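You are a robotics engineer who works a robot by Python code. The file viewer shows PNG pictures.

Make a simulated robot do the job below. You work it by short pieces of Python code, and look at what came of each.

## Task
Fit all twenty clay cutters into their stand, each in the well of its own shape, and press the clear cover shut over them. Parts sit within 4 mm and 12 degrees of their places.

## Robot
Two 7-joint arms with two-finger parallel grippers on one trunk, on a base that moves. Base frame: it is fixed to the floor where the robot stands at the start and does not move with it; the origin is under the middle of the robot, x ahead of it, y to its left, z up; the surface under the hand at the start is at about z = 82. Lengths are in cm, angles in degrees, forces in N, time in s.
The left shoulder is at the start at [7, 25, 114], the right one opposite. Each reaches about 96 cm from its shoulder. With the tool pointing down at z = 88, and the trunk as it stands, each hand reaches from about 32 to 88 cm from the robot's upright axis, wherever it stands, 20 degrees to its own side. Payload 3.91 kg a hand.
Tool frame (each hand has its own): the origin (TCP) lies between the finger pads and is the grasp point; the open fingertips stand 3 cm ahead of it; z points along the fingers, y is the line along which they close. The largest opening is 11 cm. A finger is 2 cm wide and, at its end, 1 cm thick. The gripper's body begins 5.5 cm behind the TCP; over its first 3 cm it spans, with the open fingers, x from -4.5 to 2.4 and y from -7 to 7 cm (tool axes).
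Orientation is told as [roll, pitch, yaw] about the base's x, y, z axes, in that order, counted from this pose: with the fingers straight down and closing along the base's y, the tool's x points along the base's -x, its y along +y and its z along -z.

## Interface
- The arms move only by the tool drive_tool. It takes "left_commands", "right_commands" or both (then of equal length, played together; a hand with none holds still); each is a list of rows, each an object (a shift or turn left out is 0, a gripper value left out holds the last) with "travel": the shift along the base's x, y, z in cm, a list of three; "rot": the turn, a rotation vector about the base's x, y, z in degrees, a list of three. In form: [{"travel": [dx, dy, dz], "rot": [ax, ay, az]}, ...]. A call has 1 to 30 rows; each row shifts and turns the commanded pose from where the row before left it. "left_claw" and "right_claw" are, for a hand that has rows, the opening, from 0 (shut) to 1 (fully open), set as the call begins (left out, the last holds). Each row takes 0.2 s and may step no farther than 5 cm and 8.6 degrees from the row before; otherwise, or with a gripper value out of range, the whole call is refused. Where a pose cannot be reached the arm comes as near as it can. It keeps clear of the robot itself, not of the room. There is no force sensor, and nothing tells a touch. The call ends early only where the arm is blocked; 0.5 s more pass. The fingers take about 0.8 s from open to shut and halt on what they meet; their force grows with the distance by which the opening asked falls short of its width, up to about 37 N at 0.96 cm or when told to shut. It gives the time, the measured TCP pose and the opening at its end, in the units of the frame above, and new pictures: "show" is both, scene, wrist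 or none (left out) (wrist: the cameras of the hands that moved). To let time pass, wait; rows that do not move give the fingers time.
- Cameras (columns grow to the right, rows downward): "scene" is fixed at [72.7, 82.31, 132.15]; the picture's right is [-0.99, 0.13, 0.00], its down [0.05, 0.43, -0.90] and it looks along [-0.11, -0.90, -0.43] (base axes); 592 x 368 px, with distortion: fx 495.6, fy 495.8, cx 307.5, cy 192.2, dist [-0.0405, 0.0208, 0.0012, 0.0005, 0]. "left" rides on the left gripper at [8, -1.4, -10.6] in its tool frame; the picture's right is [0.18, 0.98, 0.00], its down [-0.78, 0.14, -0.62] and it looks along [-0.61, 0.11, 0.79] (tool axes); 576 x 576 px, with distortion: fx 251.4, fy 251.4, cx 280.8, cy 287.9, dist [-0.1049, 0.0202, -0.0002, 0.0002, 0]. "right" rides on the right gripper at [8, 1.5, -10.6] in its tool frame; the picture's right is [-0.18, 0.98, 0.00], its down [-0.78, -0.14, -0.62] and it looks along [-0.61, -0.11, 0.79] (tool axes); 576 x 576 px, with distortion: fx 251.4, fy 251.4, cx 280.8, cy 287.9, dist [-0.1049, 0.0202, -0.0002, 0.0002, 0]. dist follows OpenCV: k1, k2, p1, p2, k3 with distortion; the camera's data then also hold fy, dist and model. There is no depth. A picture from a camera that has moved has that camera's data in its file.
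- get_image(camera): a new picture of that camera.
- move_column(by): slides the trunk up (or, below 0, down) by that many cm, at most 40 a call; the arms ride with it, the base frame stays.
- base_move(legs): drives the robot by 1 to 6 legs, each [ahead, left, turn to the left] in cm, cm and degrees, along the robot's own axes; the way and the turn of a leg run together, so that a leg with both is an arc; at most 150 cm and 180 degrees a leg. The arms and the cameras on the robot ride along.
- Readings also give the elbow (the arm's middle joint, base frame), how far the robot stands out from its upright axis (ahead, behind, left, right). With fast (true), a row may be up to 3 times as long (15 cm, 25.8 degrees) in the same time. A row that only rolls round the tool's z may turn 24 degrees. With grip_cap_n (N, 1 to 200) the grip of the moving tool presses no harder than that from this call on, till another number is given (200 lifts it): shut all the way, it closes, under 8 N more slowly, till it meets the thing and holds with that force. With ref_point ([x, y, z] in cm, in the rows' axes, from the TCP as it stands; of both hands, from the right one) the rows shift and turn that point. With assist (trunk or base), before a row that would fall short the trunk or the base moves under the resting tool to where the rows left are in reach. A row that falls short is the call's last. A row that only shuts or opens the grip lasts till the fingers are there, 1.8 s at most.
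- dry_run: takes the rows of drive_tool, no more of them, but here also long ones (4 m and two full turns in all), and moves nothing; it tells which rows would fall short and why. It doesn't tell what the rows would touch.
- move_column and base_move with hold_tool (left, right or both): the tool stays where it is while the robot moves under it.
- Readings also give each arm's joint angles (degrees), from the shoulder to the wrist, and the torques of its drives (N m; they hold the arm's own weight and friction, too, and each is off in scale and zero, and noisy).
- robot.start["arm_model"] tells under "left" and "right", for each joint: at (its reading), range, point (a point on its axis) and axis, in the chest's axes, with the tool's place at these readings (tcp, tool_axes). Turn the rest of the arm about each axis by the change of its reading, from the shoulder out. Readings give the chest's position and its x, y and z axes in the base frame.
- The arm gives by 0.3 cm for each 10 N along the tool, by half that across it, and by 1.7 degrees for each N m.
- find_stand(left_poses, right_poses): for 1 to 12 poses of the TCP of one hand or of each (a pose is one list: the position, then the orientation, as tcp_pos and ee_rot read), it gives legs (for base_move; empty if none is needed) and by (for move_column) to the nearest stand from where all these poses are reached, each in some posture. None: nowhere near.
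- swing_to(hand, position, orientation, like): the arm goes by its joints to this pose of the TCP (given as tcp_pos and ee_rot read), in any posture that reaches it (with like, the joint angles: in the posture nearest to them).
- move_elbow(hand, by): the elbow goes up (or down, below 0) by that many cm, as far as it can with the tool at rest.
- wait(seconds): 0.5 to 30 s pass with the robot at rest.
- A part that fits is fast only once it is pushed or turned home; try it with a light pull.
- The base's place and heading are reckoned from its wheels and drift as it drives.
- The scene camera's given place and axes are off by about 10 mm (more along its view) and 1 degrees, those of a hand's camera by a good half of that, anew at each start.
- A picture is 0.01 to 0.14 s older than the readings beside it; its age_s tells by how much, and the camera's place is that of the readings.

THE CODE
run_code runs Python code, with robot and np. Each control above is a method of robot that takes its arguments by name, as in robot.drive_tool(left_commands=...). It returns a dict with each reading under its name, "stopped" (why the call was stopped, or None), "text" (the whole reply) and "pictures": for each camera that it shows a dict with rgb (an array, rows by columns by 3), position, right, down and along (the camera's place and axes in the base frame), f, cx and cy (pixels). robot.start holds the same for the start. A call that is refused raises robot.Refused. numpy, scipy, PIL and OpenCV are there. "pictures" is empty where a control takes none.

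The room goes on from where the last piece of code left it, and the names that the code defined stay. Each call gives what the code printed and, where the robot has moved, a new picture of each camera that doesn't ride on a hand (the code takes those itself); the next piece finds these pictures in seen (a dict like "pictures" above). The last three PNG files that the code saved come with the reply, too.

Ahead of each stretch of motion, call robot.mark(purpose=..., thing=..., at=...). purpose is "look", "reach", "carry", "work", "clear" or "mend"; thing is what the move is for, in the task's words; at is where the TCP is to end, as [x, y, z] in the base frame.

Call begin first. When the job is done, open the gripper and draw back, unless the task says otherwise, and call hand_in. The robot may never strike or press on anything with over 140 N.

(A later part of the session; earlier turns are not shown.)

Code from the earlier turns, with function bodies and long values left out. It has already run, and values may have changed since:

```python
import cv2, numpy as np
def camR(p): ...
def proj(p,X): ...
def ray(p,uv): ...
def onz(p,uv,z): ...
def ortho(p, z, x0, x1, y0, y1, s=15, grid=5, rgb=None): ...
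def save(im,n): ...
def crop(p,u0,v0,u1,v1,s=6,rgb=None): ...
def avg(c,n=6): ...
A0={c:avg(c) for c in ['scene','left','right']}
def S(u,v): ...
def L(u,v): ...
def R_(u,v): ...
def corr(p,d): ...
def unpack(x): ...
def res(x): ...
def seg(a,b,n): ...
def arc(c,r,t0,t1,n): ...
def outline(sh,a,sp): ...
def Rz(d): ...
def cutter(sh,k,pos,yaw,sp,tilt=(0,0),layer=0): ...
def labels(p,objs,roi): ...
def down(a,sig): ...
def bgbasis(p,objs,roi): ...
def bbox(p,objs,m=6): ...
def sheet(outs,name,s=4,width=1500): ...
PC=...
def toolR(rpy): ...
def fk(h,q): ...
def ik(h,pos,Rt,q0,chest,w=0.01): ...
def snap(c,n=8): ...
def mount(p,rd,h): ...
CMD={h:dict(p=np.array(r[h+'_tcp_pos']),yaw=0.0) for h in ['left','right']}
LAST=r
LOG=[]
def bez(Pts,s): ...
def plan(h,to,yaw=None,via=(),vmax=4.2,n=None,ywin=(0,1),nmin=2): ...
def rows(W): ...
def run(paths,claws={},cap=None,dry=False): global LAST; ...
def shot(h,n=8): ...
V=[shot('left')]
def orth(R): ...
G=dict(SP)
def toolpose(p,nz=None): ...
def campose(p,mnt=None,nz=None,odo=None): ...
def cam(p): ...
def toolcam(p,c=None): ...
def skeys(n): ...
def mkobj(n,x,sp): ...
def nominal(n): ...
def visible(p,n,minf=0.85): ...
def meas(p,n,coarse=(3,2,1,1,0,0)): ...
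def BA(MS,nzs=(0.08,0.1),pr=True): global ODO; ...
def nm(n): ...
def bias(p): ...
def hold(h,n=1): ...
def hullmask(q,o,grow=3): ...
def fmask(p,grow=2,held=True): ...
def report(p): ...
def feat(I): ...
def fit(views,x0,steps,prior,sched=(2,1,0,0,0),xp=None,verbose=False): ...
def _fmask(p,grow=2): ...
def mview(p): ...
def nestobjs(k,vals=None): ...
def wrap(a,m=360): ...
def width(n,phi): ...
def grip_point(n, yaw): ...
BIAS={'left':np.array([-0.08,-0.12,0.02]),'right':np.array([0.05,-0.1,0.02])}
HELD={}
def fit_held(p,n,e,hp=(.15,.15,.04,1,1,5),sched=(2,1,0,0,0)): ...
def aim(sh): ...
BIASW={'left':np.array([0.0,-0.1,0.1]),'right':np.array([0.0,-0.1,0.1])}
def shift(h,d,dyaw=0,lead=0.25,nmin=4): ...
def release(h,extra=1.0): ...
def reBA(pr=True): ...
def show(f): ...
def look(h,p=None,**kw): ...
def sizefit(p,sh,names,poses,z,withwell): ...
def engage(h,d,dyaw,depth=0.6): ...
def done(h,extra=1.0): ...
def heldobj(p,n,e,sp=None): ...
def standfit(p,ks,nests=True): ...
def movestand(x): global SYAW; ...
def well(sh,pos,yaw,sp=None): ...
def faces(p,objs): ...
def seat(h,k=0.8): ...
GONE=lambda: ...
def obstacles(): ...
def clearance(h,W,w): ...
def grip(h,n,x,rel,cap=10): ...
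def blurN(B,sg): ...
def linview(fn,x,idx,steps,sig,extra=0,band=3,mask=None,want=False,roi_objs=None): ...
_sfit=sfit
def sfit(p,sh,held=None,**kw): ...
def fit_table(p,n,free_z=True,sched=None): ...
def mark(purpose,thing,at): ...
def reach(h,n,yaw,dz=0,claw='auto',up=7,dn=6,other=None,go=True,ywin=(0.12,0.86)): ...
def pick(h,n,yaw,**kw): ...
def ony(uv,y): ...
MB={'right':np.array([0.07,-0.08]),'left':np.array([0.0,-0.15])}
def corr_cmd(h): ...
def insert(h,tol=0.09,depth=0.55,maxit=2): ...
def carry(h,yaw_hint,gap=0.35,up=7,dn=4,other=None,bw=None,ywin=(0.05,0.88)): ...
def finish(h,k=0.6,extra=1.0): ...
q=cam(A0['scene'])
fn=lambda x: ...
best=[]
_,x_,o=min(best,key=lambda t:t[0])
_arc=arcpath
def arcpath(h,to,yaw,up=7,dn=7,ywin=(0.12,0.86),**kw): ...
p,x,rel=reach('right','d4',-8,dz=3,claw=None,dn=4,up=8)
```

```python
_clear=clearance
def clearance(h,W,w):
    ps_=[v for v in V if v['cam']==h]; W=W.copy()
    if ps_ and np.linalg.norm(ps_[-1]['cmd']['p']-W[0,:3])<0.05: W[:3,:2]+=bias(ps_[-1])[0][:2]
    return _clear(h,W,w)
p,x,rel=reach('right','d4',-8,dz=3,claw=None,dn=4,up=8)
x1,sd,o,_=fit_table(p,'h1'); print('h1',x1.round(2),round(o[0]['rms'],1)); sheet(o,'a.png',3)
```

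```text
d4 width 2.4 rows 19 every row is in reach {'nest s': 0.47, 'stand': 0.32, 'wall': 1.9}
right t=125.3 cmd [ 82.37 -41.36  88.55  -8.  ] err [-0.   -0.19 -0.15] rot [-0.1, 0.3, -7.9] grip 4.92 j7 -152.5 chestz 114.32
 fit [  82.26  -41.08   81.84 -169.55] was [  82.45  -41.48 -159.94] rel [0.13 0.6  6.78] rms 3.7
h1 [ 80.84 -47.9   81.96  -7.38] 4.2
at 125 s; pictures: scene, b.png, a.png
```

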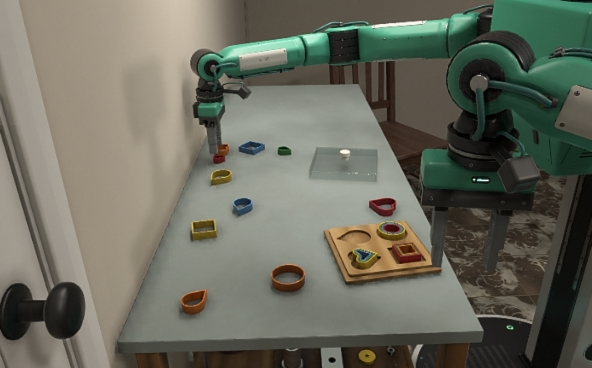

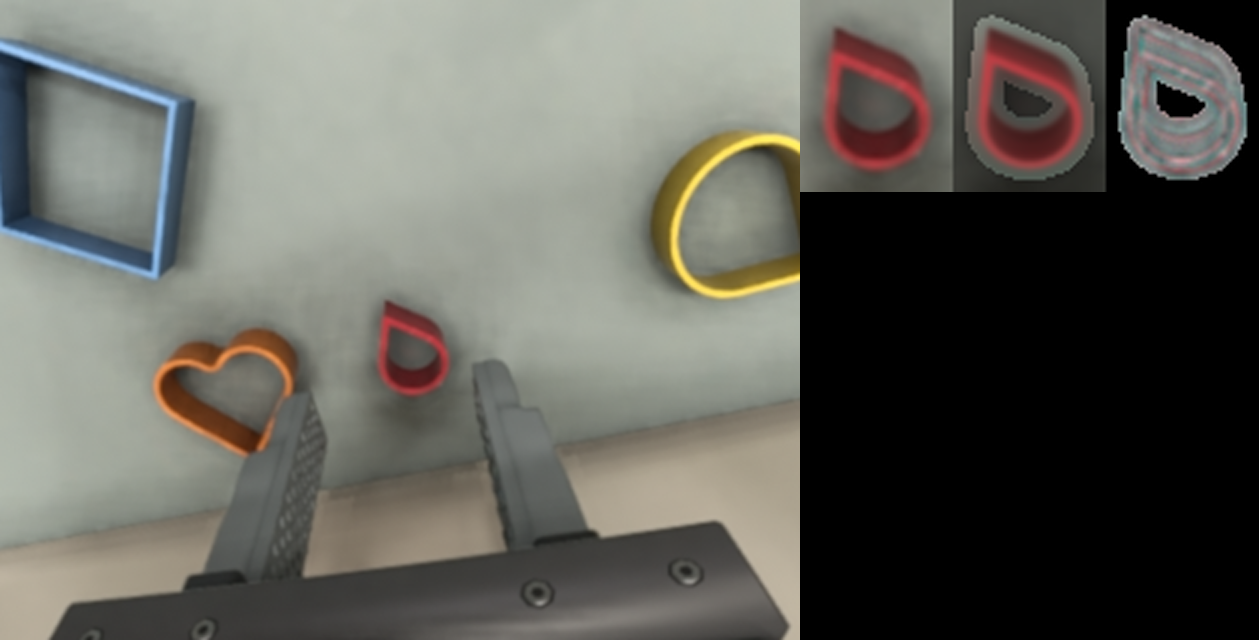

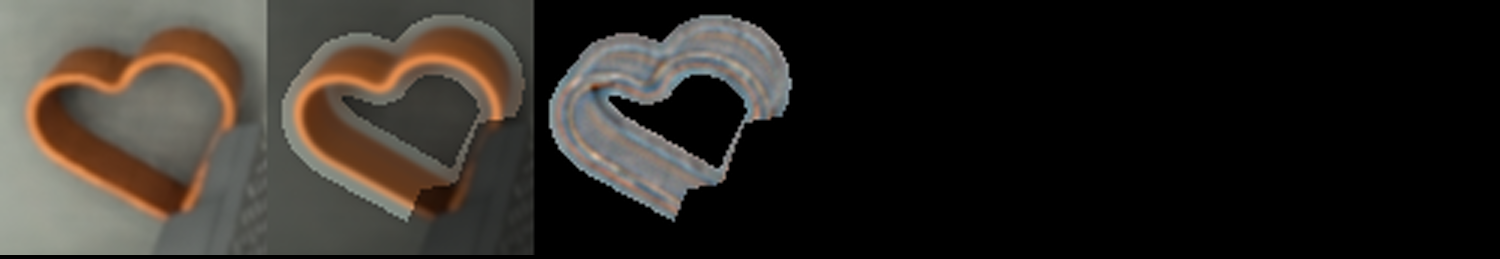

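```python
PC['d4']=[x[0],x[1],x[3]]; PC['h1']=[x1[0]+0.08,x1[1],x1[3]]
for n in('s0','d0'):
    x_,sd,o,_=fit_table(p,n,free_z=False); print(n,x_.round(2),np.round(PC[n],2),round(o[0]['rms'],1)); PC[n]=[x_[0],x_[1],x_[3]]
BIAS['right']=np.array([0.03,-0.18,-0.02])
e=pick('right','d4',-8,claw=None,up=0,dn=1.5)
f=carry('right',-194,ywin=(0.17,0.93))
```

```text
s0 [ 72.97 -48.32  81.79  51.18] [ 73.25 -48.6   51.  ] 5.1
d0 [ 80.78 -29.71  81.79  53.07] [ 80.98 -29.94  51.18] 6.2
d4 width 2.4 rows 2 every row is in reach {'h1': 0.72, 'd4': 1.05, 'wall': 1.9}
right t=126.1 cmd [ 82.21 -40.9   85.57  -8.  ] err [-0.07 -0.28 -0.  ] rot [-0.1, 0.3, -7.9] grip 4.92 j7 -152.3 chestz 114.32
 fit [  82.29  -40.86   81.76 -169.52] was [  82.26  -41.08 -169.55] rel [-0.02  0.21  3.79] rms 3.7
 grip point off [0.02 0.2 ]
right t=127.8 cmd [ 82.21 -40.9   85.57  -8.  ] err [-0.04 -0.28  0.04] rot [-0.3, 0.3, -7.9] grip 2.33 j7 -152.3 chestz 114.32
 in hand [  -0.01   -0.08    3.81   -0.07   -0.73 -162.69] from [  -0.02    0.21    3.79 -161.71] rms 3.1 width 2.33 2.4
rows 30 every row is in reach {'stand': 0.75, 'wall': 2.0}
right t=134.1 cmd [  54.22    3.85   87.92 -193.04] err [-0.1  -0.06  0.04] rot [0.0, -0.3, 167.4] grip 2.33 j7 101.8 chestz 113.85
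 nz [ 0.01 -0.21 -0.11  0.24 -0.07  0.11] bias [ 0.01 -0.27 -0.06] 0.58 rms [3.6, 5.4, 4.3]
  held d4 e [  -0.1    -0.05    3.79   -0.11   -0.83 -162.88] sd [0.   0.   0.01 0.05 0.09 0.13] off [-0.161 -0.013  1.281] 0.4 lean [ 0.9 -0.6]
at 134 s; pictures: scene, b.png, a.png
```

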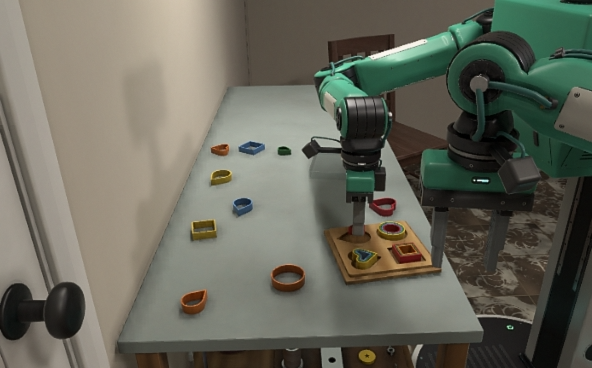

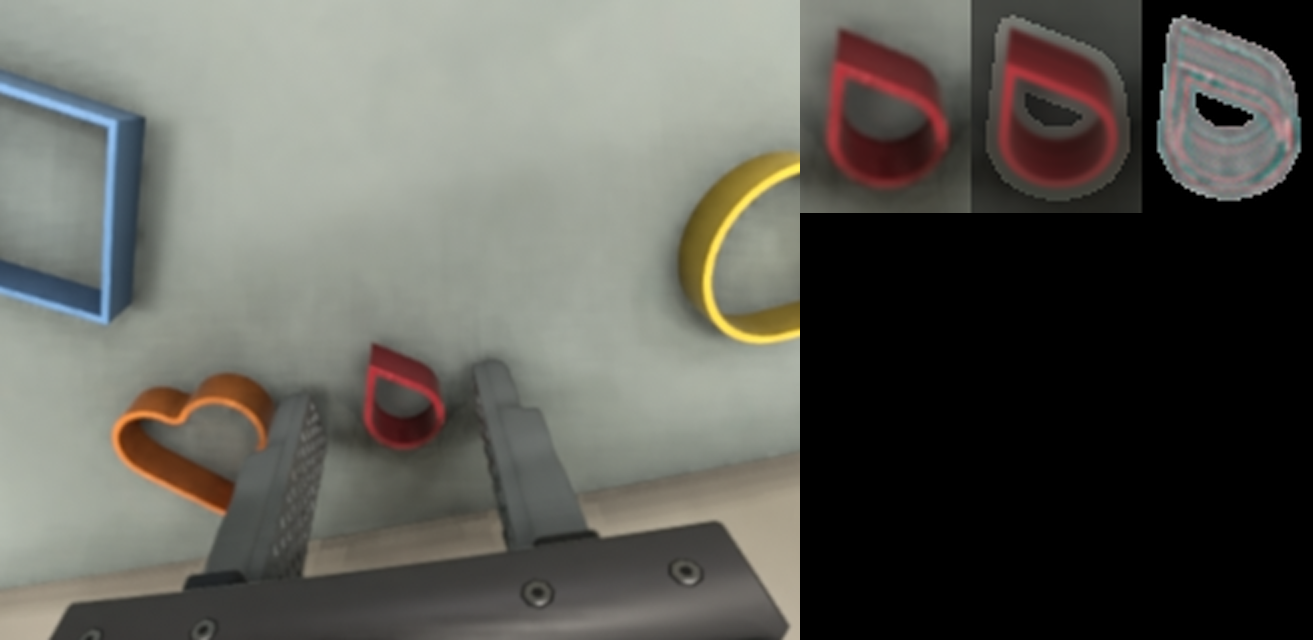

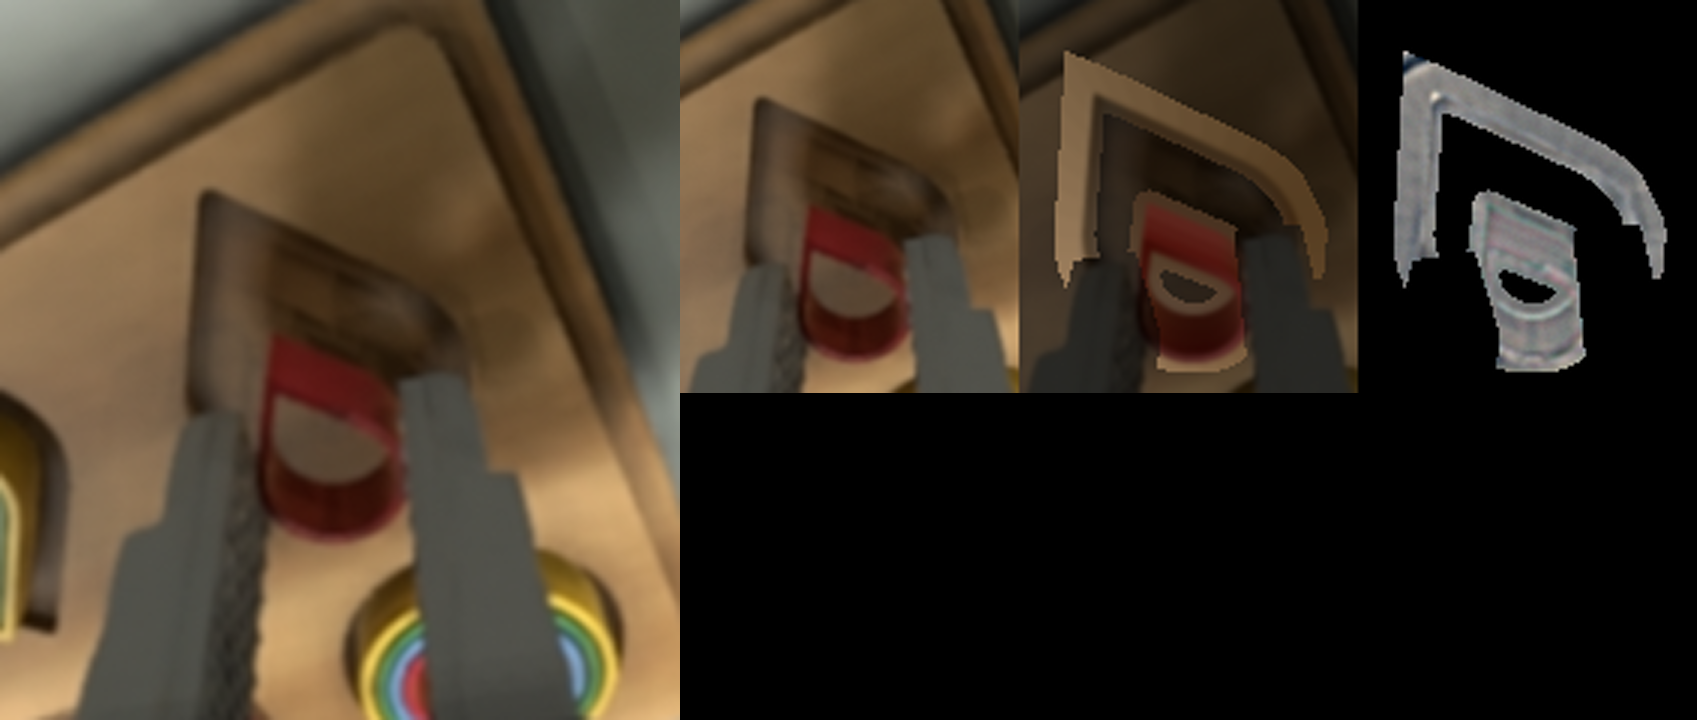

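```python
H=HELD['right']
save(np.hstack([crop(H['pg'],240,210,320,300,8),crop(f['p'],240,210,320,300,8)]),'b.png')
f=look('right',p=f['p'],hp=(.15,.05,.1,.15,3,4))
```

```text
nz [ 0.01 -0.21 -0.11  0.23 -0.07  0.13] bias [ 0.02 -0.27 -0.05] 0.59 rms [3.5, 5.5, 4.3]
  held d4 e [  -0.2    -0.06    3.86   -0.1    -2.41 -162.53] sd [0.01 0.01 0.02 0.13 0.19 0.28] off [-0.251  0.01   1.209] 0.8 lean [ 2.4 -1. ]
at 134 s; pictures: b.png, a.png
```

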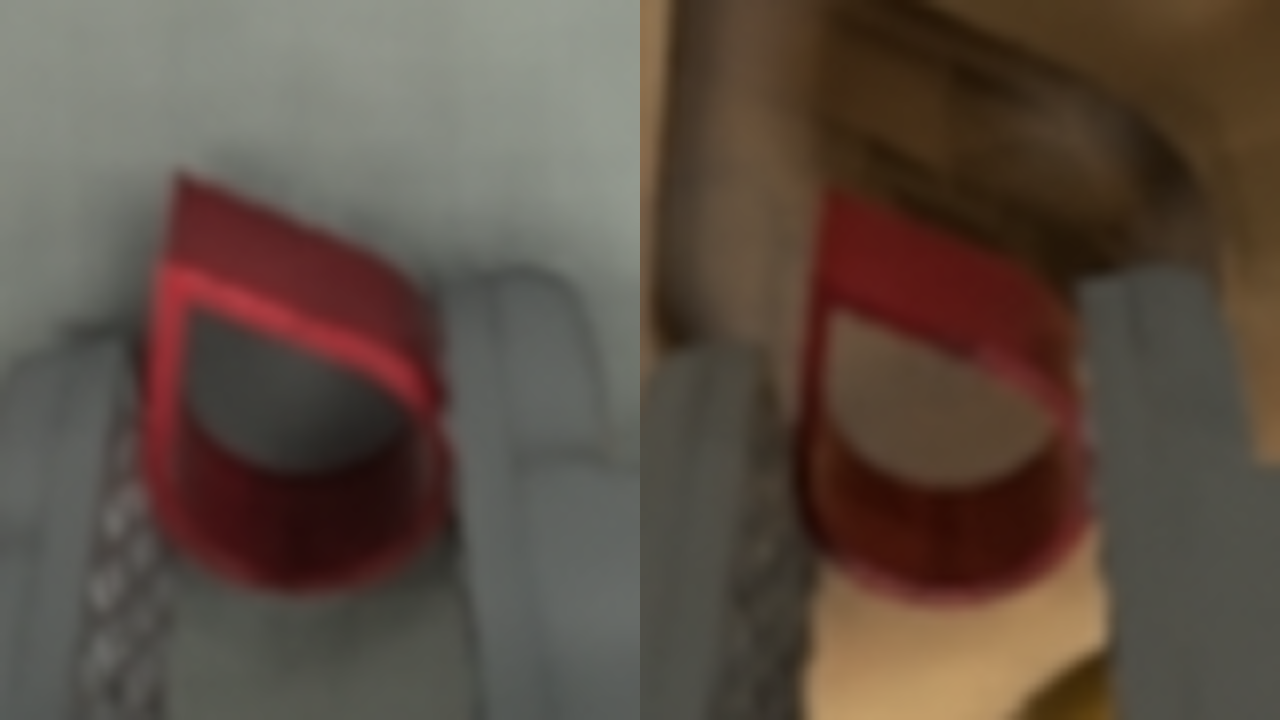

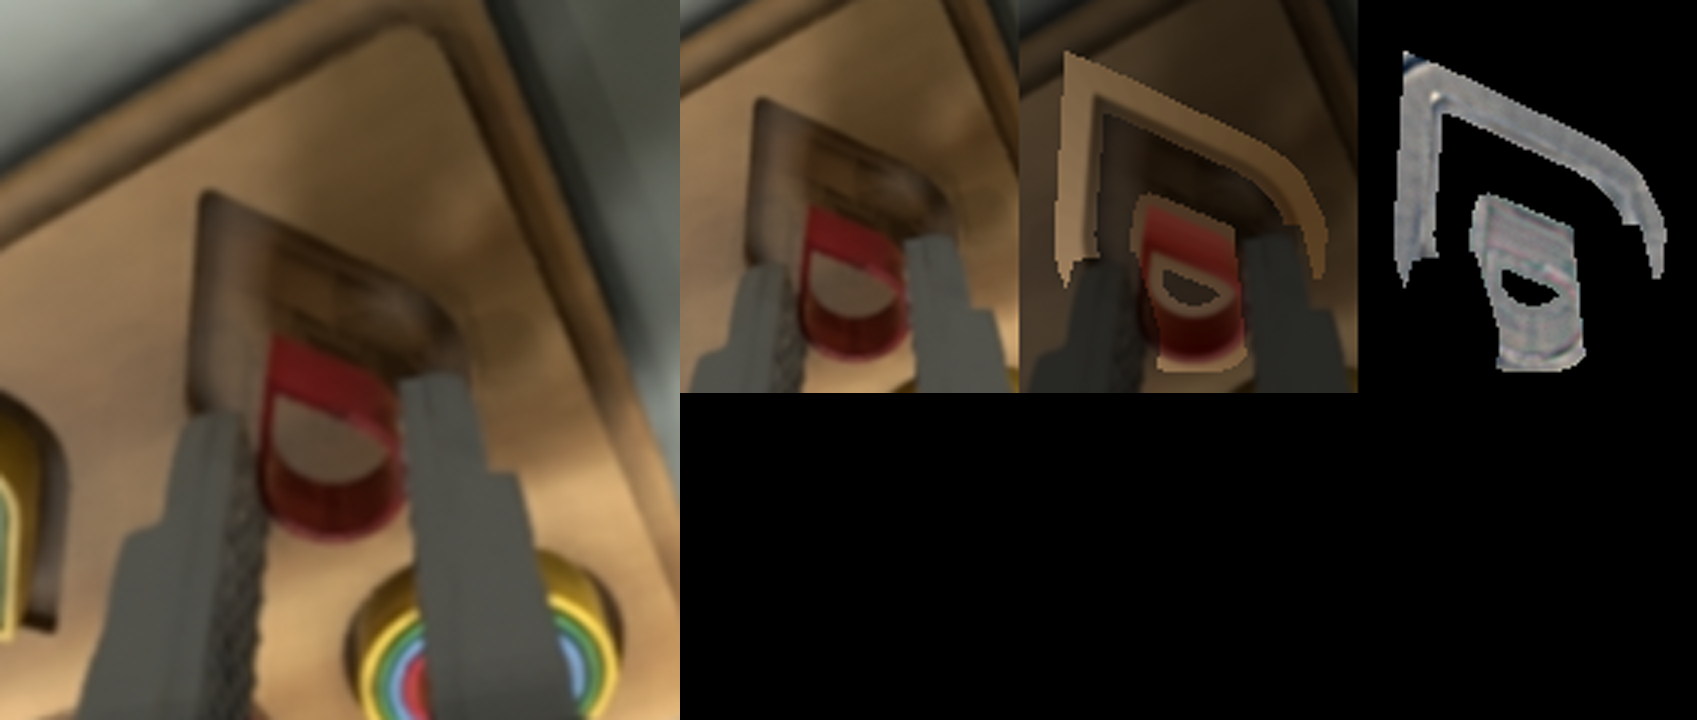

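```python
d=list(_sfit.__defaults__); d[1]=(.04,.012,.008,.05,.5,.6); _sfit.__defaults__=tuple(d)
f=look('right',p=f['p']); seat('right',k=0.9); g=done('right')
PC['d3']=[64.55,-44.6,148]
p,x,rel=reach('right','d3',-205,dz=3,dn=4)
```

```text
nz [ 0.01 -0.21 -0.11  0.25 -0.06  0.12] bias [ 0.02 -0.27 -0.06] 0.59 rms [3.5, 5.5, 4.3]
  held d4 e [  -0.15   -0.06    3.8    -0.08   -2.02 -162.89] sd [0.01 0.   0.01 0.05 0.17 0.23] off [-0.21  -0.002  1.267] 0.4 lean [ 2.1 -0.9]
right t=135.2 cmd [  54.41    3.85   86.9  -193.41] err [-0.02 -0.14  0.13] rot [0.0, -0.2, 166.8] grip 2.33 j7 101.7 chestz 113.85
  torq [21.9, -0.83, 9.91, 1.93, -0.33, -0.24, 0.03]
right t=135.9 cmd [  54.41    3.85   86.9  -193.41] err [ 0.07 -0.07 -0.06] rot [0.1, 0.0, 166.8] grip 3.31 j7 101.8 chestz 113.85
 nz [-0.03 -0.09 -0.23  0.05 -0.01  0.35] bias [ 0.04 -0.21 -0.09] 0.63 rms [4.1, 7.8, 4.2]
  d4 off [0.091 0.028] -0.7 moved [ 0.11  0.03 -0.76] sd [0.005 0.004 0.347]
d3 width 3.0 rows 16 every row is in reach {'nest d': 1.35, 'stand': 0.29}
right t=140.1 cmd [  64.59  -44.45   88.57 -205.  ] err [-0.14 -0.1  -0.02] rot [-0.2, -0.1, 155.2] grip 5.22 j7 61.0 chestz 114.17
 fit [ 64.35 -44.23  81.68 147.94] was [ 64.55 -44.6  148.  ] rel [-0.19 -0.15  6.98] rms 3.8
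at 140 s; pictures: scene, a.png, c.png, b.png
```

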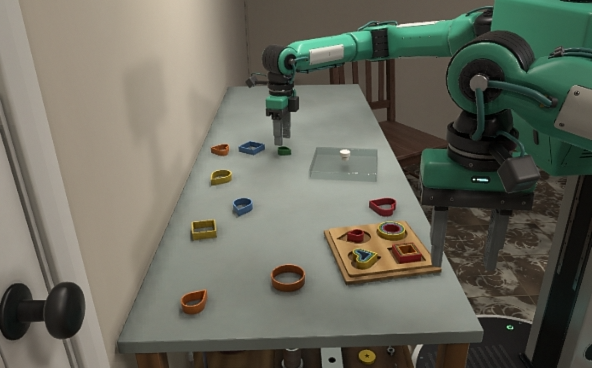

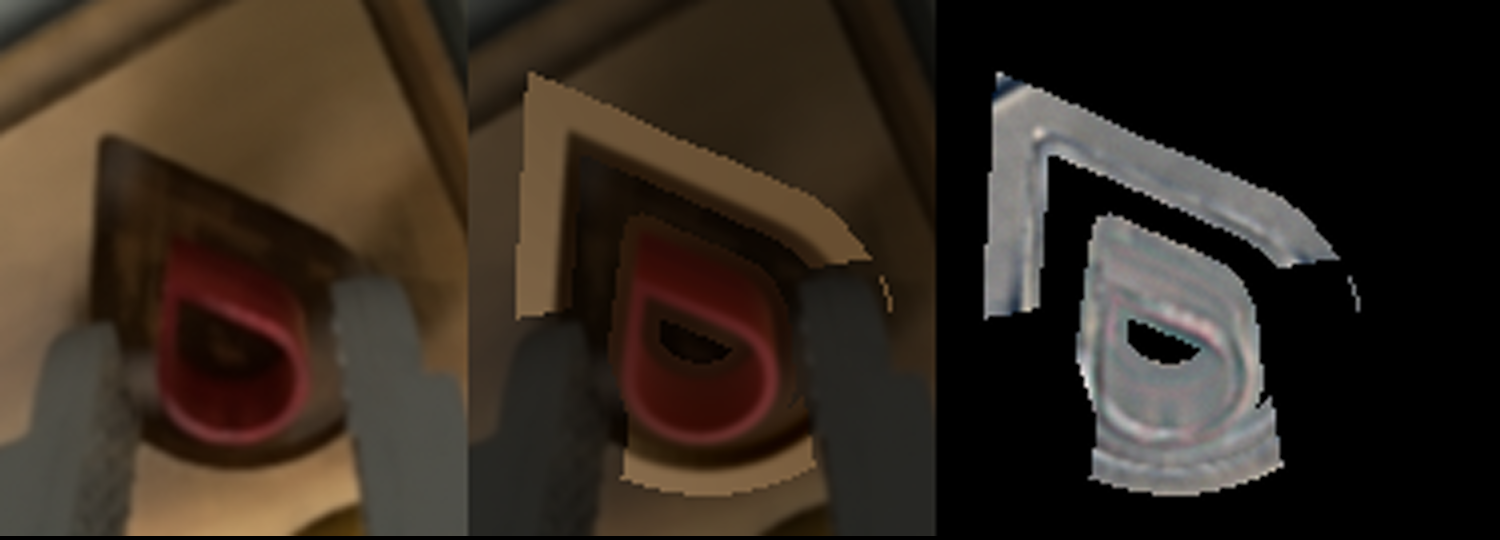

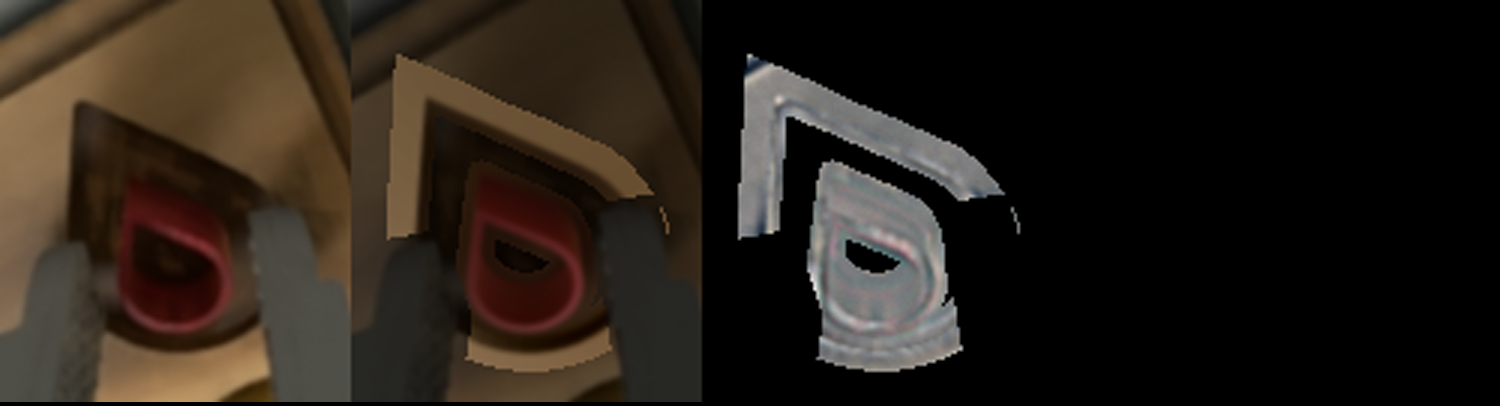

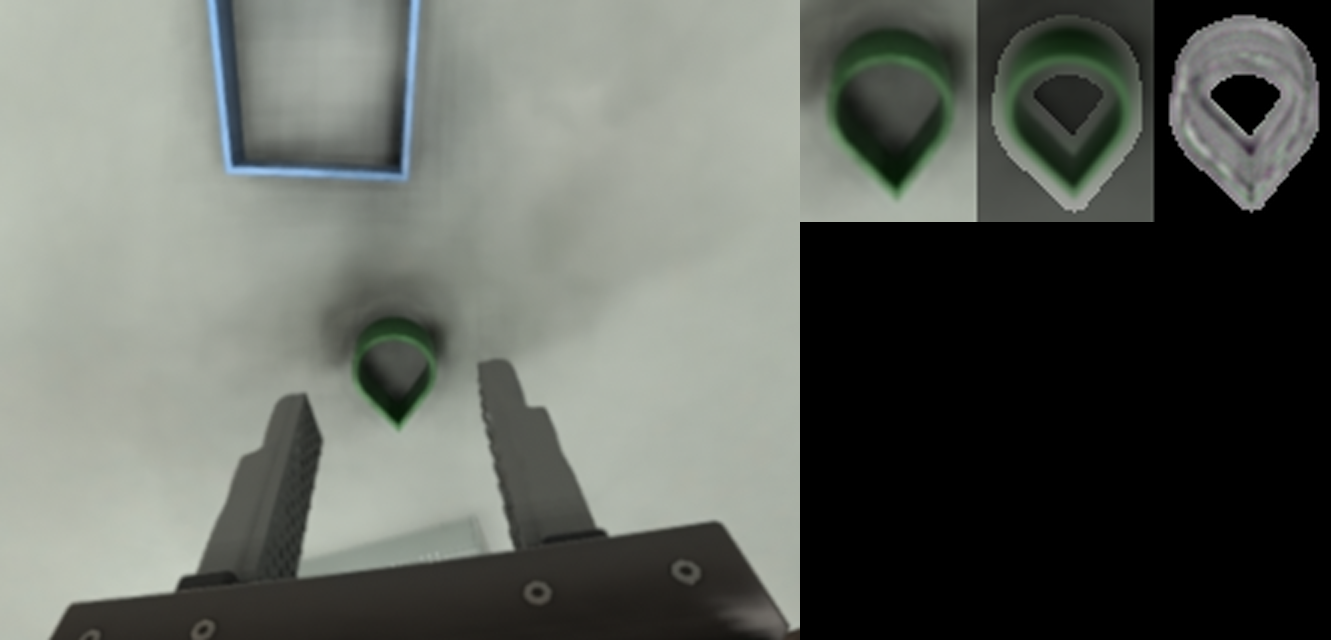

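```python
YS=[8.3]
def plan(h,to,yaw=None,via=(),vmax=4.2,n=None,ywin=(0,1),nmin=2):
    c=CMD[h]; yaw=c['yaw'] if yaw is None else yaw
    s=np.linspace(0,1,400); B=bez([c['p']]+list(via)+[to],s)
    u=((s-ywin[0])/(ywin[1]-ywin[0])).clip(0,1); u=0.65*u+0.35*(3*u*u-2*u**3); Y=c['yaw']+(yaw-c['yaw'])*u
    ys=8.3 if abs(yaw-c['yaw'])<172 else 10.5
    dl=np.linalg.norm(np.diff(B,axis=0),axis=1); cost=np.r_[0,np.cumsum(((dl/vmax)**4+(np.abs(np.diff(Y))/ys)**4)**.25+1e-9)]
    def tm(N):
        w=np.minimum(1,np.minimum(np.arange(N)+1,N-np.arange(N))/2.6); return np.r_[0,np.cumsum(w)]
    N=nmin
    while tm(N)[-1]<cost[-1]: N+=1
    if n: N=max(N,n)
    T=tm(N); si=np.interp(T/T[-1]*cost[-1],cost,s)
    return np.c_[np.stack([np.interp(si,s,B[:,k]) for k in range(3)],1),np.interp(si,s,Y)]
def run(paths,claws={},cap=None,dry=False):
    global LAST
    N=max(len(W) for W in paths.values())
    paths={h:np.vstack([W]+[W[-1:]]*(N-len(W))) for h,W in paths.items()}
    for i0 in range(0,N-1,30):
        kw={h+'_commands':rows(W[i0:i0+31]) for h,W in paths.items()}
        if dry:
            if N>31: kw={h+'_commands':rows(np.vstack([W[:-1:2],W[-1:]])) for h,W in paths.items()}
            return robot.dry_run(**kw)['text']
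        if max(np.abs(np.diff(W[i0:i0+31,3])).max() for W in paths.values())>8.5: kw['fast']=True
        for h,v in claws.items(): kw[h+'_claw']=float(np.clip(v/11,0,1))
        if cap: kw['grip_cap_n']=cap
        r=robot.drive_tool(**kw); LAST=r
        for h,W in paths.items():
            w=W[min(i0+30,N-1)]; CMD[h]=dict(p=w[:3].copy(),yaw=float(w[3])); LOG.append((h,w.copy(),r))
            print(f"{h} t={r['clock']} cmd {w.round(2)} err {(np.array(r[h+'_tcp_pos'])-w[:3]).round(2)} rot {r[h+'_ee_rot']} grip {r[h+'_grip_width']} j7 {r[h+'_joint angles'][6]}")
        if r['stopped']: print('STOPPED',r['stopped']); raise RuntimeError(r['text'])
    return r
PC['d3']=[x[0],x[1],x[3]]; BIAS['right']=np.array([-0.03,-0.08,0.03])
e=pick('right','d3',-205,claw=None,up=0,dn=1.5)
f=carry('right',12,ywin=(0.05,0.93))
```

```text
d3 width 3.0 rows 2 every row is in reach {'d3': 1.09}
right t=140.9 cmd [  64.45  -44.18   85.52 -205.  ] err [-0.19 -0.22 -0.07] rot [-0.2, -0.1, 155.2] grip 5.22 j7 61.1
 fit [ 64.33 -44.32  81.58 148.25] was [ 64.35 -44.23 147.94] rel [0.05 0.07 3.88] rms 3.6
 grip point off [0.02 0.05]
right t=142.5 cmd [  64.45  -44.18   85.52 -205.  ] err [-0.29  0.02  0.03] rot [-0.1, -0.1, 155.2] grip 2.95 j7 61.2
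 in hand [ 0.04 -0.08  3.86  0.04  0.07 -6.71] from [ 0.05  0.07  3.88 -7.13] rms 3.4 width 2.95 3.0
rows 28 every row is in reach {'nest d': 0.47, 'stand': 1.48}
right t=149.1 cmd [54.36  4.04 88.7  10.27] err [-0.17 -0.03  0.05] rot [0.2, 0.2, 10.2] grip 2.94 j7 -99.8
 nz [ 0.1   0.06 -0.12 -0.23  0.14  0.17] bias [-0.03 -0.08 -0.07] 0.22 rms [3.4, 5.5, 3.8, 5.5]
  d4 off [0.088 0.009] 0.3 moved [-0.   -0.02  0.99] sd [0.008 0.008 0.59 ]
  held d3 e [ 0.06 -0.07  3.85  0.03  0.26 -6.83] sd [0.01 0.   0.01 0.05 0.17 0.19] off [-0.054  0.172  1.979] -0.6 lean [0.6 0.2]
  to nest [ 0.143 -0.163  0.881] gap 0.4
at 149 s; pictures: scene, b.png, a.png
```

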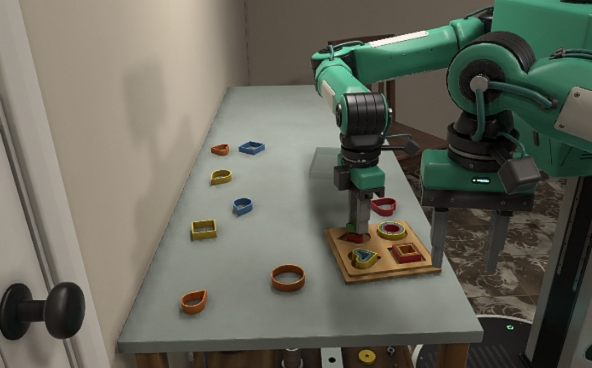

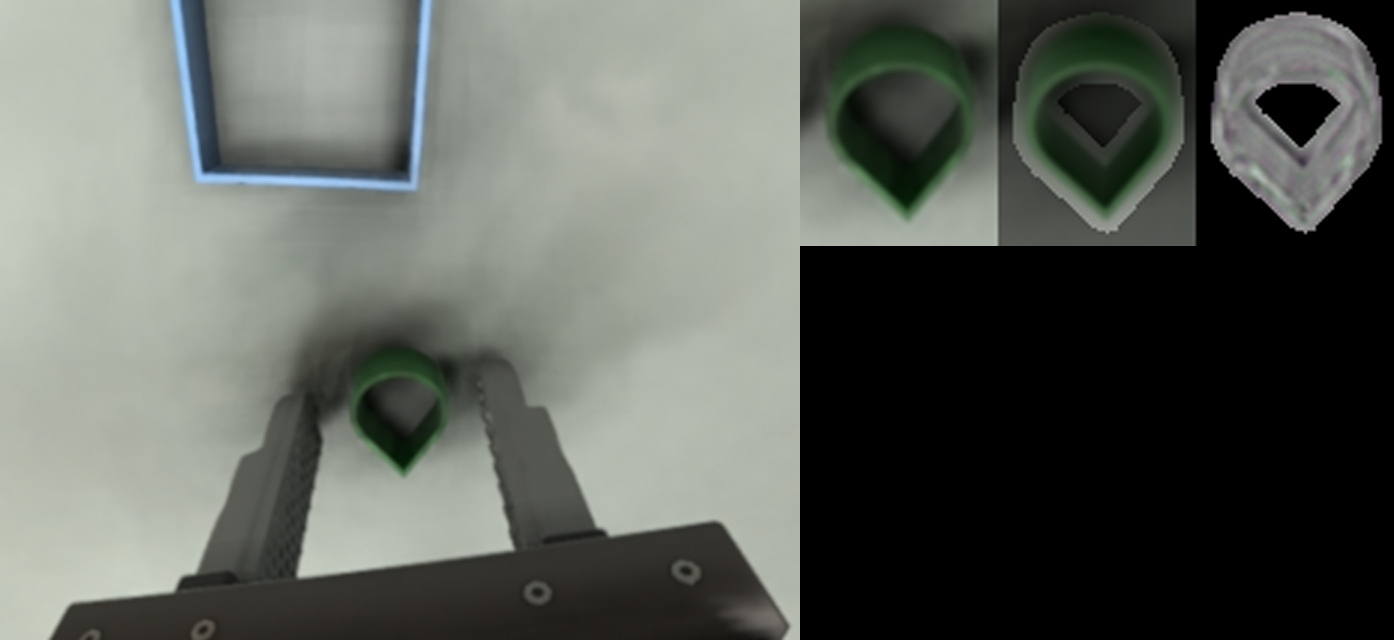

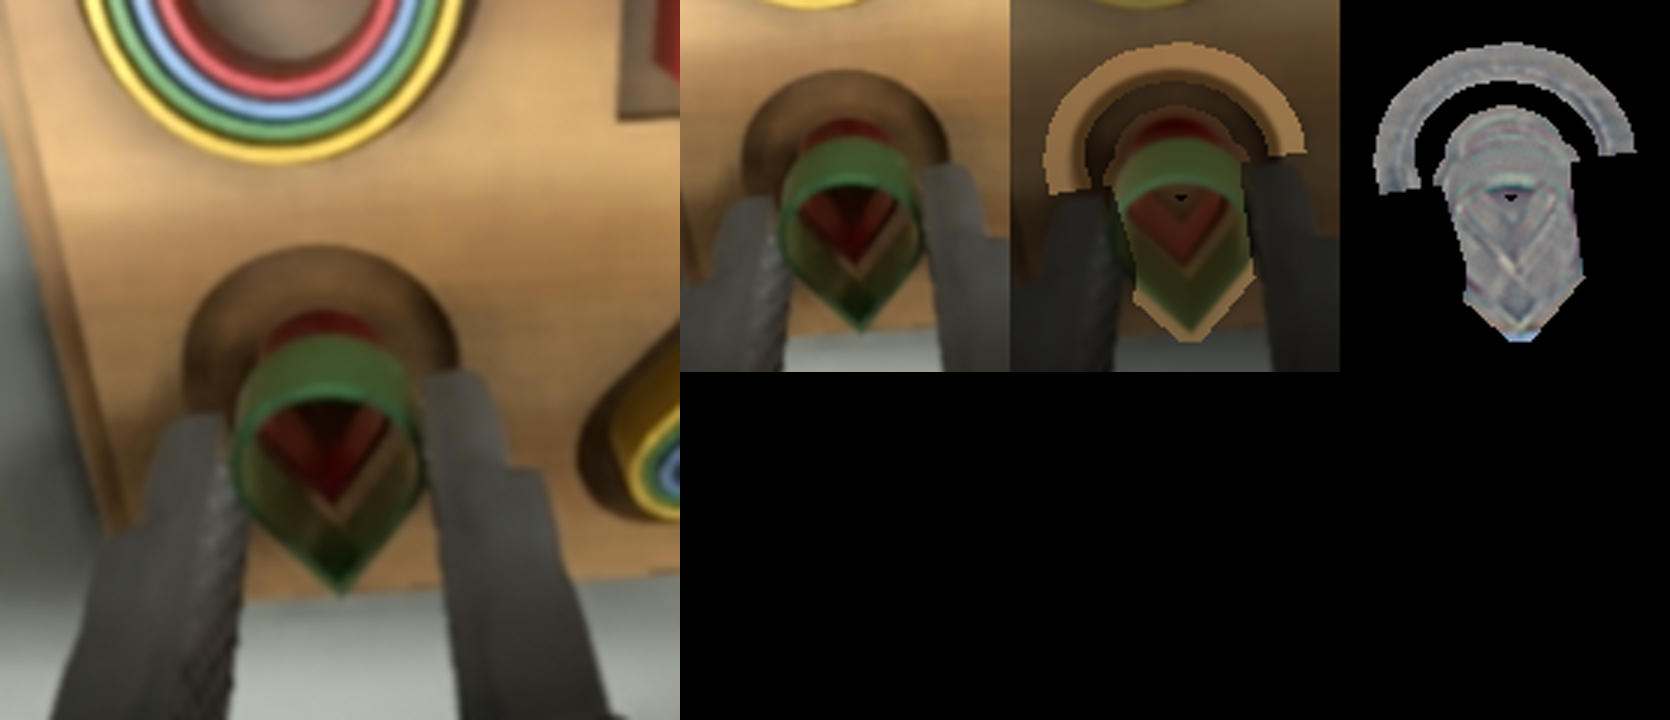

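```python
MB['right']=np.array([0.05,-0.13])
f=insert('right')
```

```text
right t=149.9 cmd [54.47  3.9  88.51 10.65] err [-0.01 -0.14  0.03] rot [0.0, 0.4, 10.7] grip 2.94 j7 -100.6
  torq [22.27, -0.15, 10.36, 0.6, -0.25, -0.3, -0.08]
 nz [ 0.05  0.09 -0.01 -0.26  0.17  0.21] bias [-0.03 -0.14 -0.01] 0.33 rms [3.4, 5.1, 3.7, 5.3]
  d4 off [0.048 0.016] 0.1 moved [-0.04 -0.01  0.85] sd [0.009 0.01  0.529]
  held d3 e [ 0.07 -0.07  3.84  0.03  0.31 -6.75] sd [0.01 0.   0.01 0.05 0.17 0.19] off [ 0.048 -0.029  1.863] -0.0 lean [0.8 0.2]
  to nest [-0.     0.045  0.169] gap 0.29
right t=151.0 cmd [54.45  3.93 87.67 10.45] err [-0.03 -0.03 -0.06] rot [0.1, 0.3, 10.8] grip 2.94 j7 -100.9
  torq [22.42, -0.38, 10.25, 0.66, -0.26, -0.29, -0.04]
 nz [-0.06 -0.01  0.01 -0.16  0.16  0.33] bias [ 0.03 -0.09 -0.04] 0.55 rms [2.9, 5.3, 3.7, 5.4]
  d4 off [0.045 0.045] 0.1 moved [-0.05  0.02  0.86] sd [0.008 0.006 0.419]
  held d3 e [ 0.08 -0.08  3.81  0.01  0.53 -6.94] sd [0.01 0.01 0.02 0.13 0.21 0.28] off [0.069 0.041 1.024] -0.2 lean [1.  0.3]
  to nest [-0.024  0.003  0.353] gap -0.55
  slip [ 0.02 -0.01 -0.03 -0.02  0.22 -0.19]
at 151 s; pictures: scene, a.png
```

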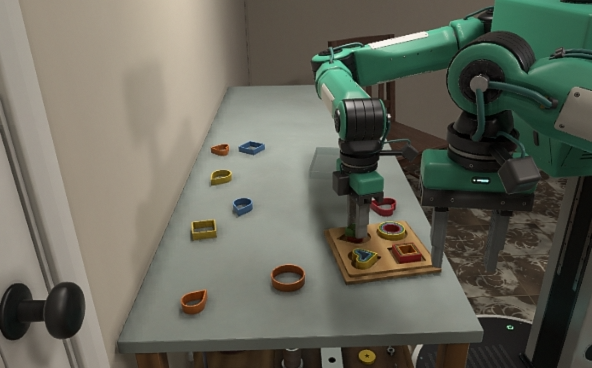

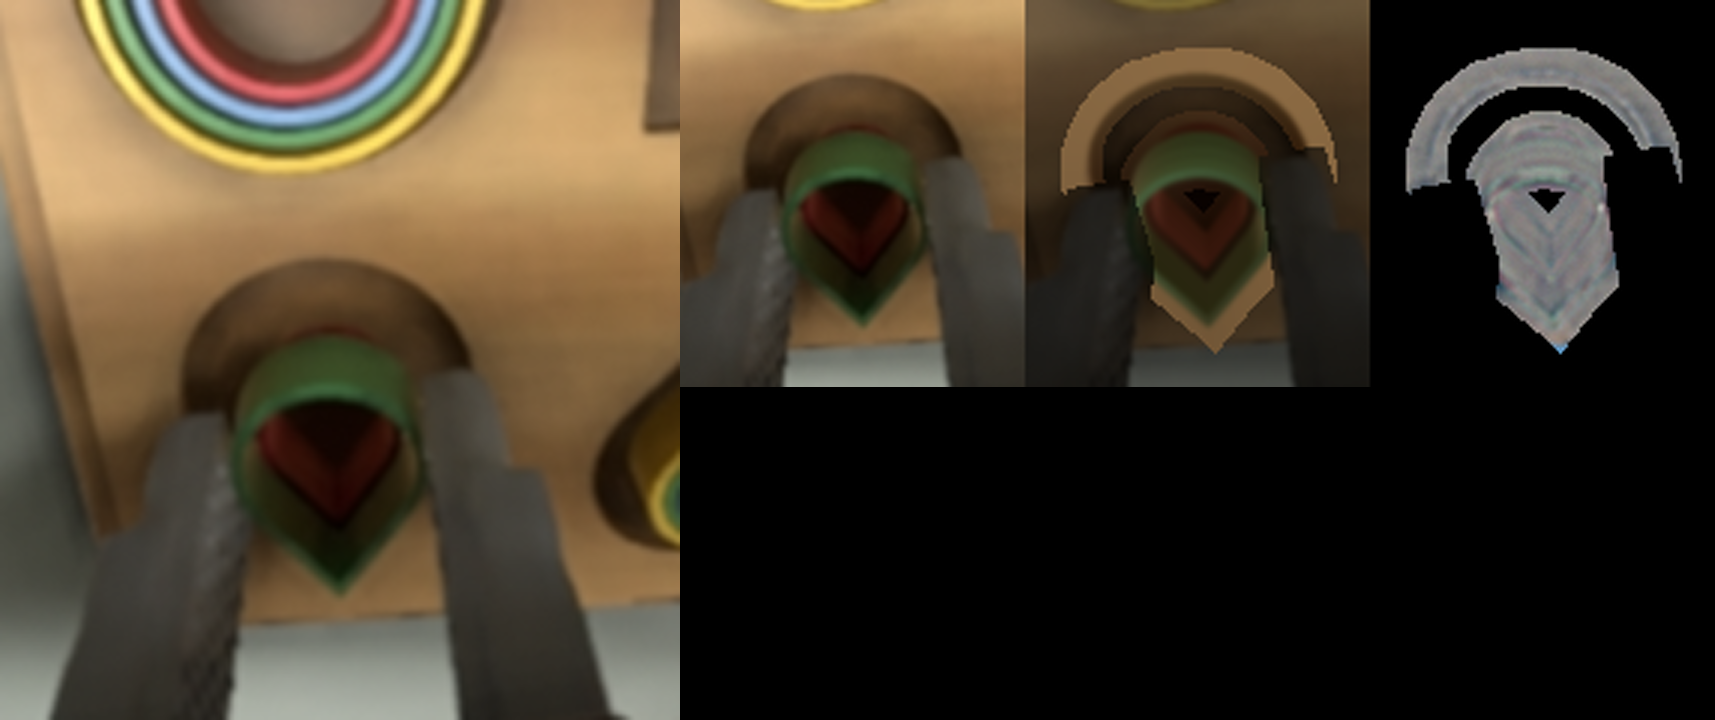

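```python
g=finish('right')
BIAS['right']=np.array([0.0,-0.2,0.0]); PC['h1'][1]+=0.1
e=pick('right','h1',PC['h1'][2],up=8)
f=carry('right',-176,ywin=(0.17,0.93),bw=[0.02,-0.2,-0.07])
```

```text
right t=152.2 cmd [54.4   3.9  86.89 10.57] err [ 0.04 -0.2   0.05] rot [0.1, 0.3, 10.8] grip 2.94 j7 -101.0
  torq [22.23, -1.16, 10.19, 0.71, -0.29, -0.29, 0.0]
right t=152.8 cmd [54.4   3.9  86.89 10.57] err [-0.   -0.18  0.04] rot [-0.2, 0.2, 10.7] grip 3.93 j7 -100.8
 nz [-0.06 -0.03 -0.28 -0.26 -0.08  0.17] bias [ 0.06 -0.17 -0.14] 0.41 rms [3.2, 5.4, 3.7, 5.6]
  d4 off [0.064 0.007] -0.0 moved [-0.03 -0.02  0.67] sd [0.004 0.005 0.332]
  d3 off [ 0.034 -0.055] -0.9 moved [ 0.01 -0.07 -0.81] sd [0.003 0.004 0.287]
h1 width 5.18 rows 18 every row is in reach {'h1': 0.76, 'nest h': 0.86, 'stand': 0.27, 'wall': 2.7}
right t=157.4 cmd [ 81.12 -47.63  85.55  -7.38] err [-0.16 -0.09  0.13] rot [-0.2, 0.0, -6.9] grip 7.35 j7 -158.5
 fit [ 80.87 -47.63  81.93  -7.43] was [ 80.92 -47.8   -7.38] rel [0.09 0.06 3.73] rms 4.7
 grip point off [-0.11  0.06]
right t=159.0 cmd [ 81.12 -47.63  85.55  -7.38] err [-0.09 -0.15  0.02] rot [-0.2, 0.4, -7.0] grip 5.14 j7 -158.6
 in hand [ 0.08 -0.06  3.77  0.06 -0.64 -0.61] from [ 0.09  0.06  3.73 -0.41] rms 4.5 width 5.14 5.18
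rows 29 every row is in reach {'nest h': 0.43, 'stand': 1.42, 'wall': 2.8}
right t=165.7 cmd [  55.34   11.57   88.56 -174.98] err [-0.17 -0.15  0.16] rot [-0.2, -0.2, -174.5] grip 5.13 j7 82.0
 nz [ 0.08 -0.15 -0.15  0.22 -0.08  0.28] bias [ 0.02 -0.13  0.  ] 0.74 rms [5.3, 5.1, 5.9, 3.0]
  h4 off [-0.053  0.065] 1.4 moved [0.02 0.06 0.27] sd [0.012 0.01  0.516]
  h3 off [-0.147 -0.04 ] -1.4 moved [-0.04 -0.02 -1.33] sd [0.016 0.013 0.572]
  h2 off [-0.105  0.059] 1.1 moved [0.02 0.   0.99] sd [0.007 0.007 0.25 ]
  held h1 e [ 0.08 -0.07  3.76  0.05 -0.43 -0.52] sd [0.01 0.   0.01 0.05 0.09 0.1 ] off [-0.139  0.16   2.009] 1.0 lean [ 0.5 -0.2]
  to nest [ 0.034 -0.102  0.15 ] gap 0.43
at 166 s; pictures: scene, c.png, b.png, a.png
```

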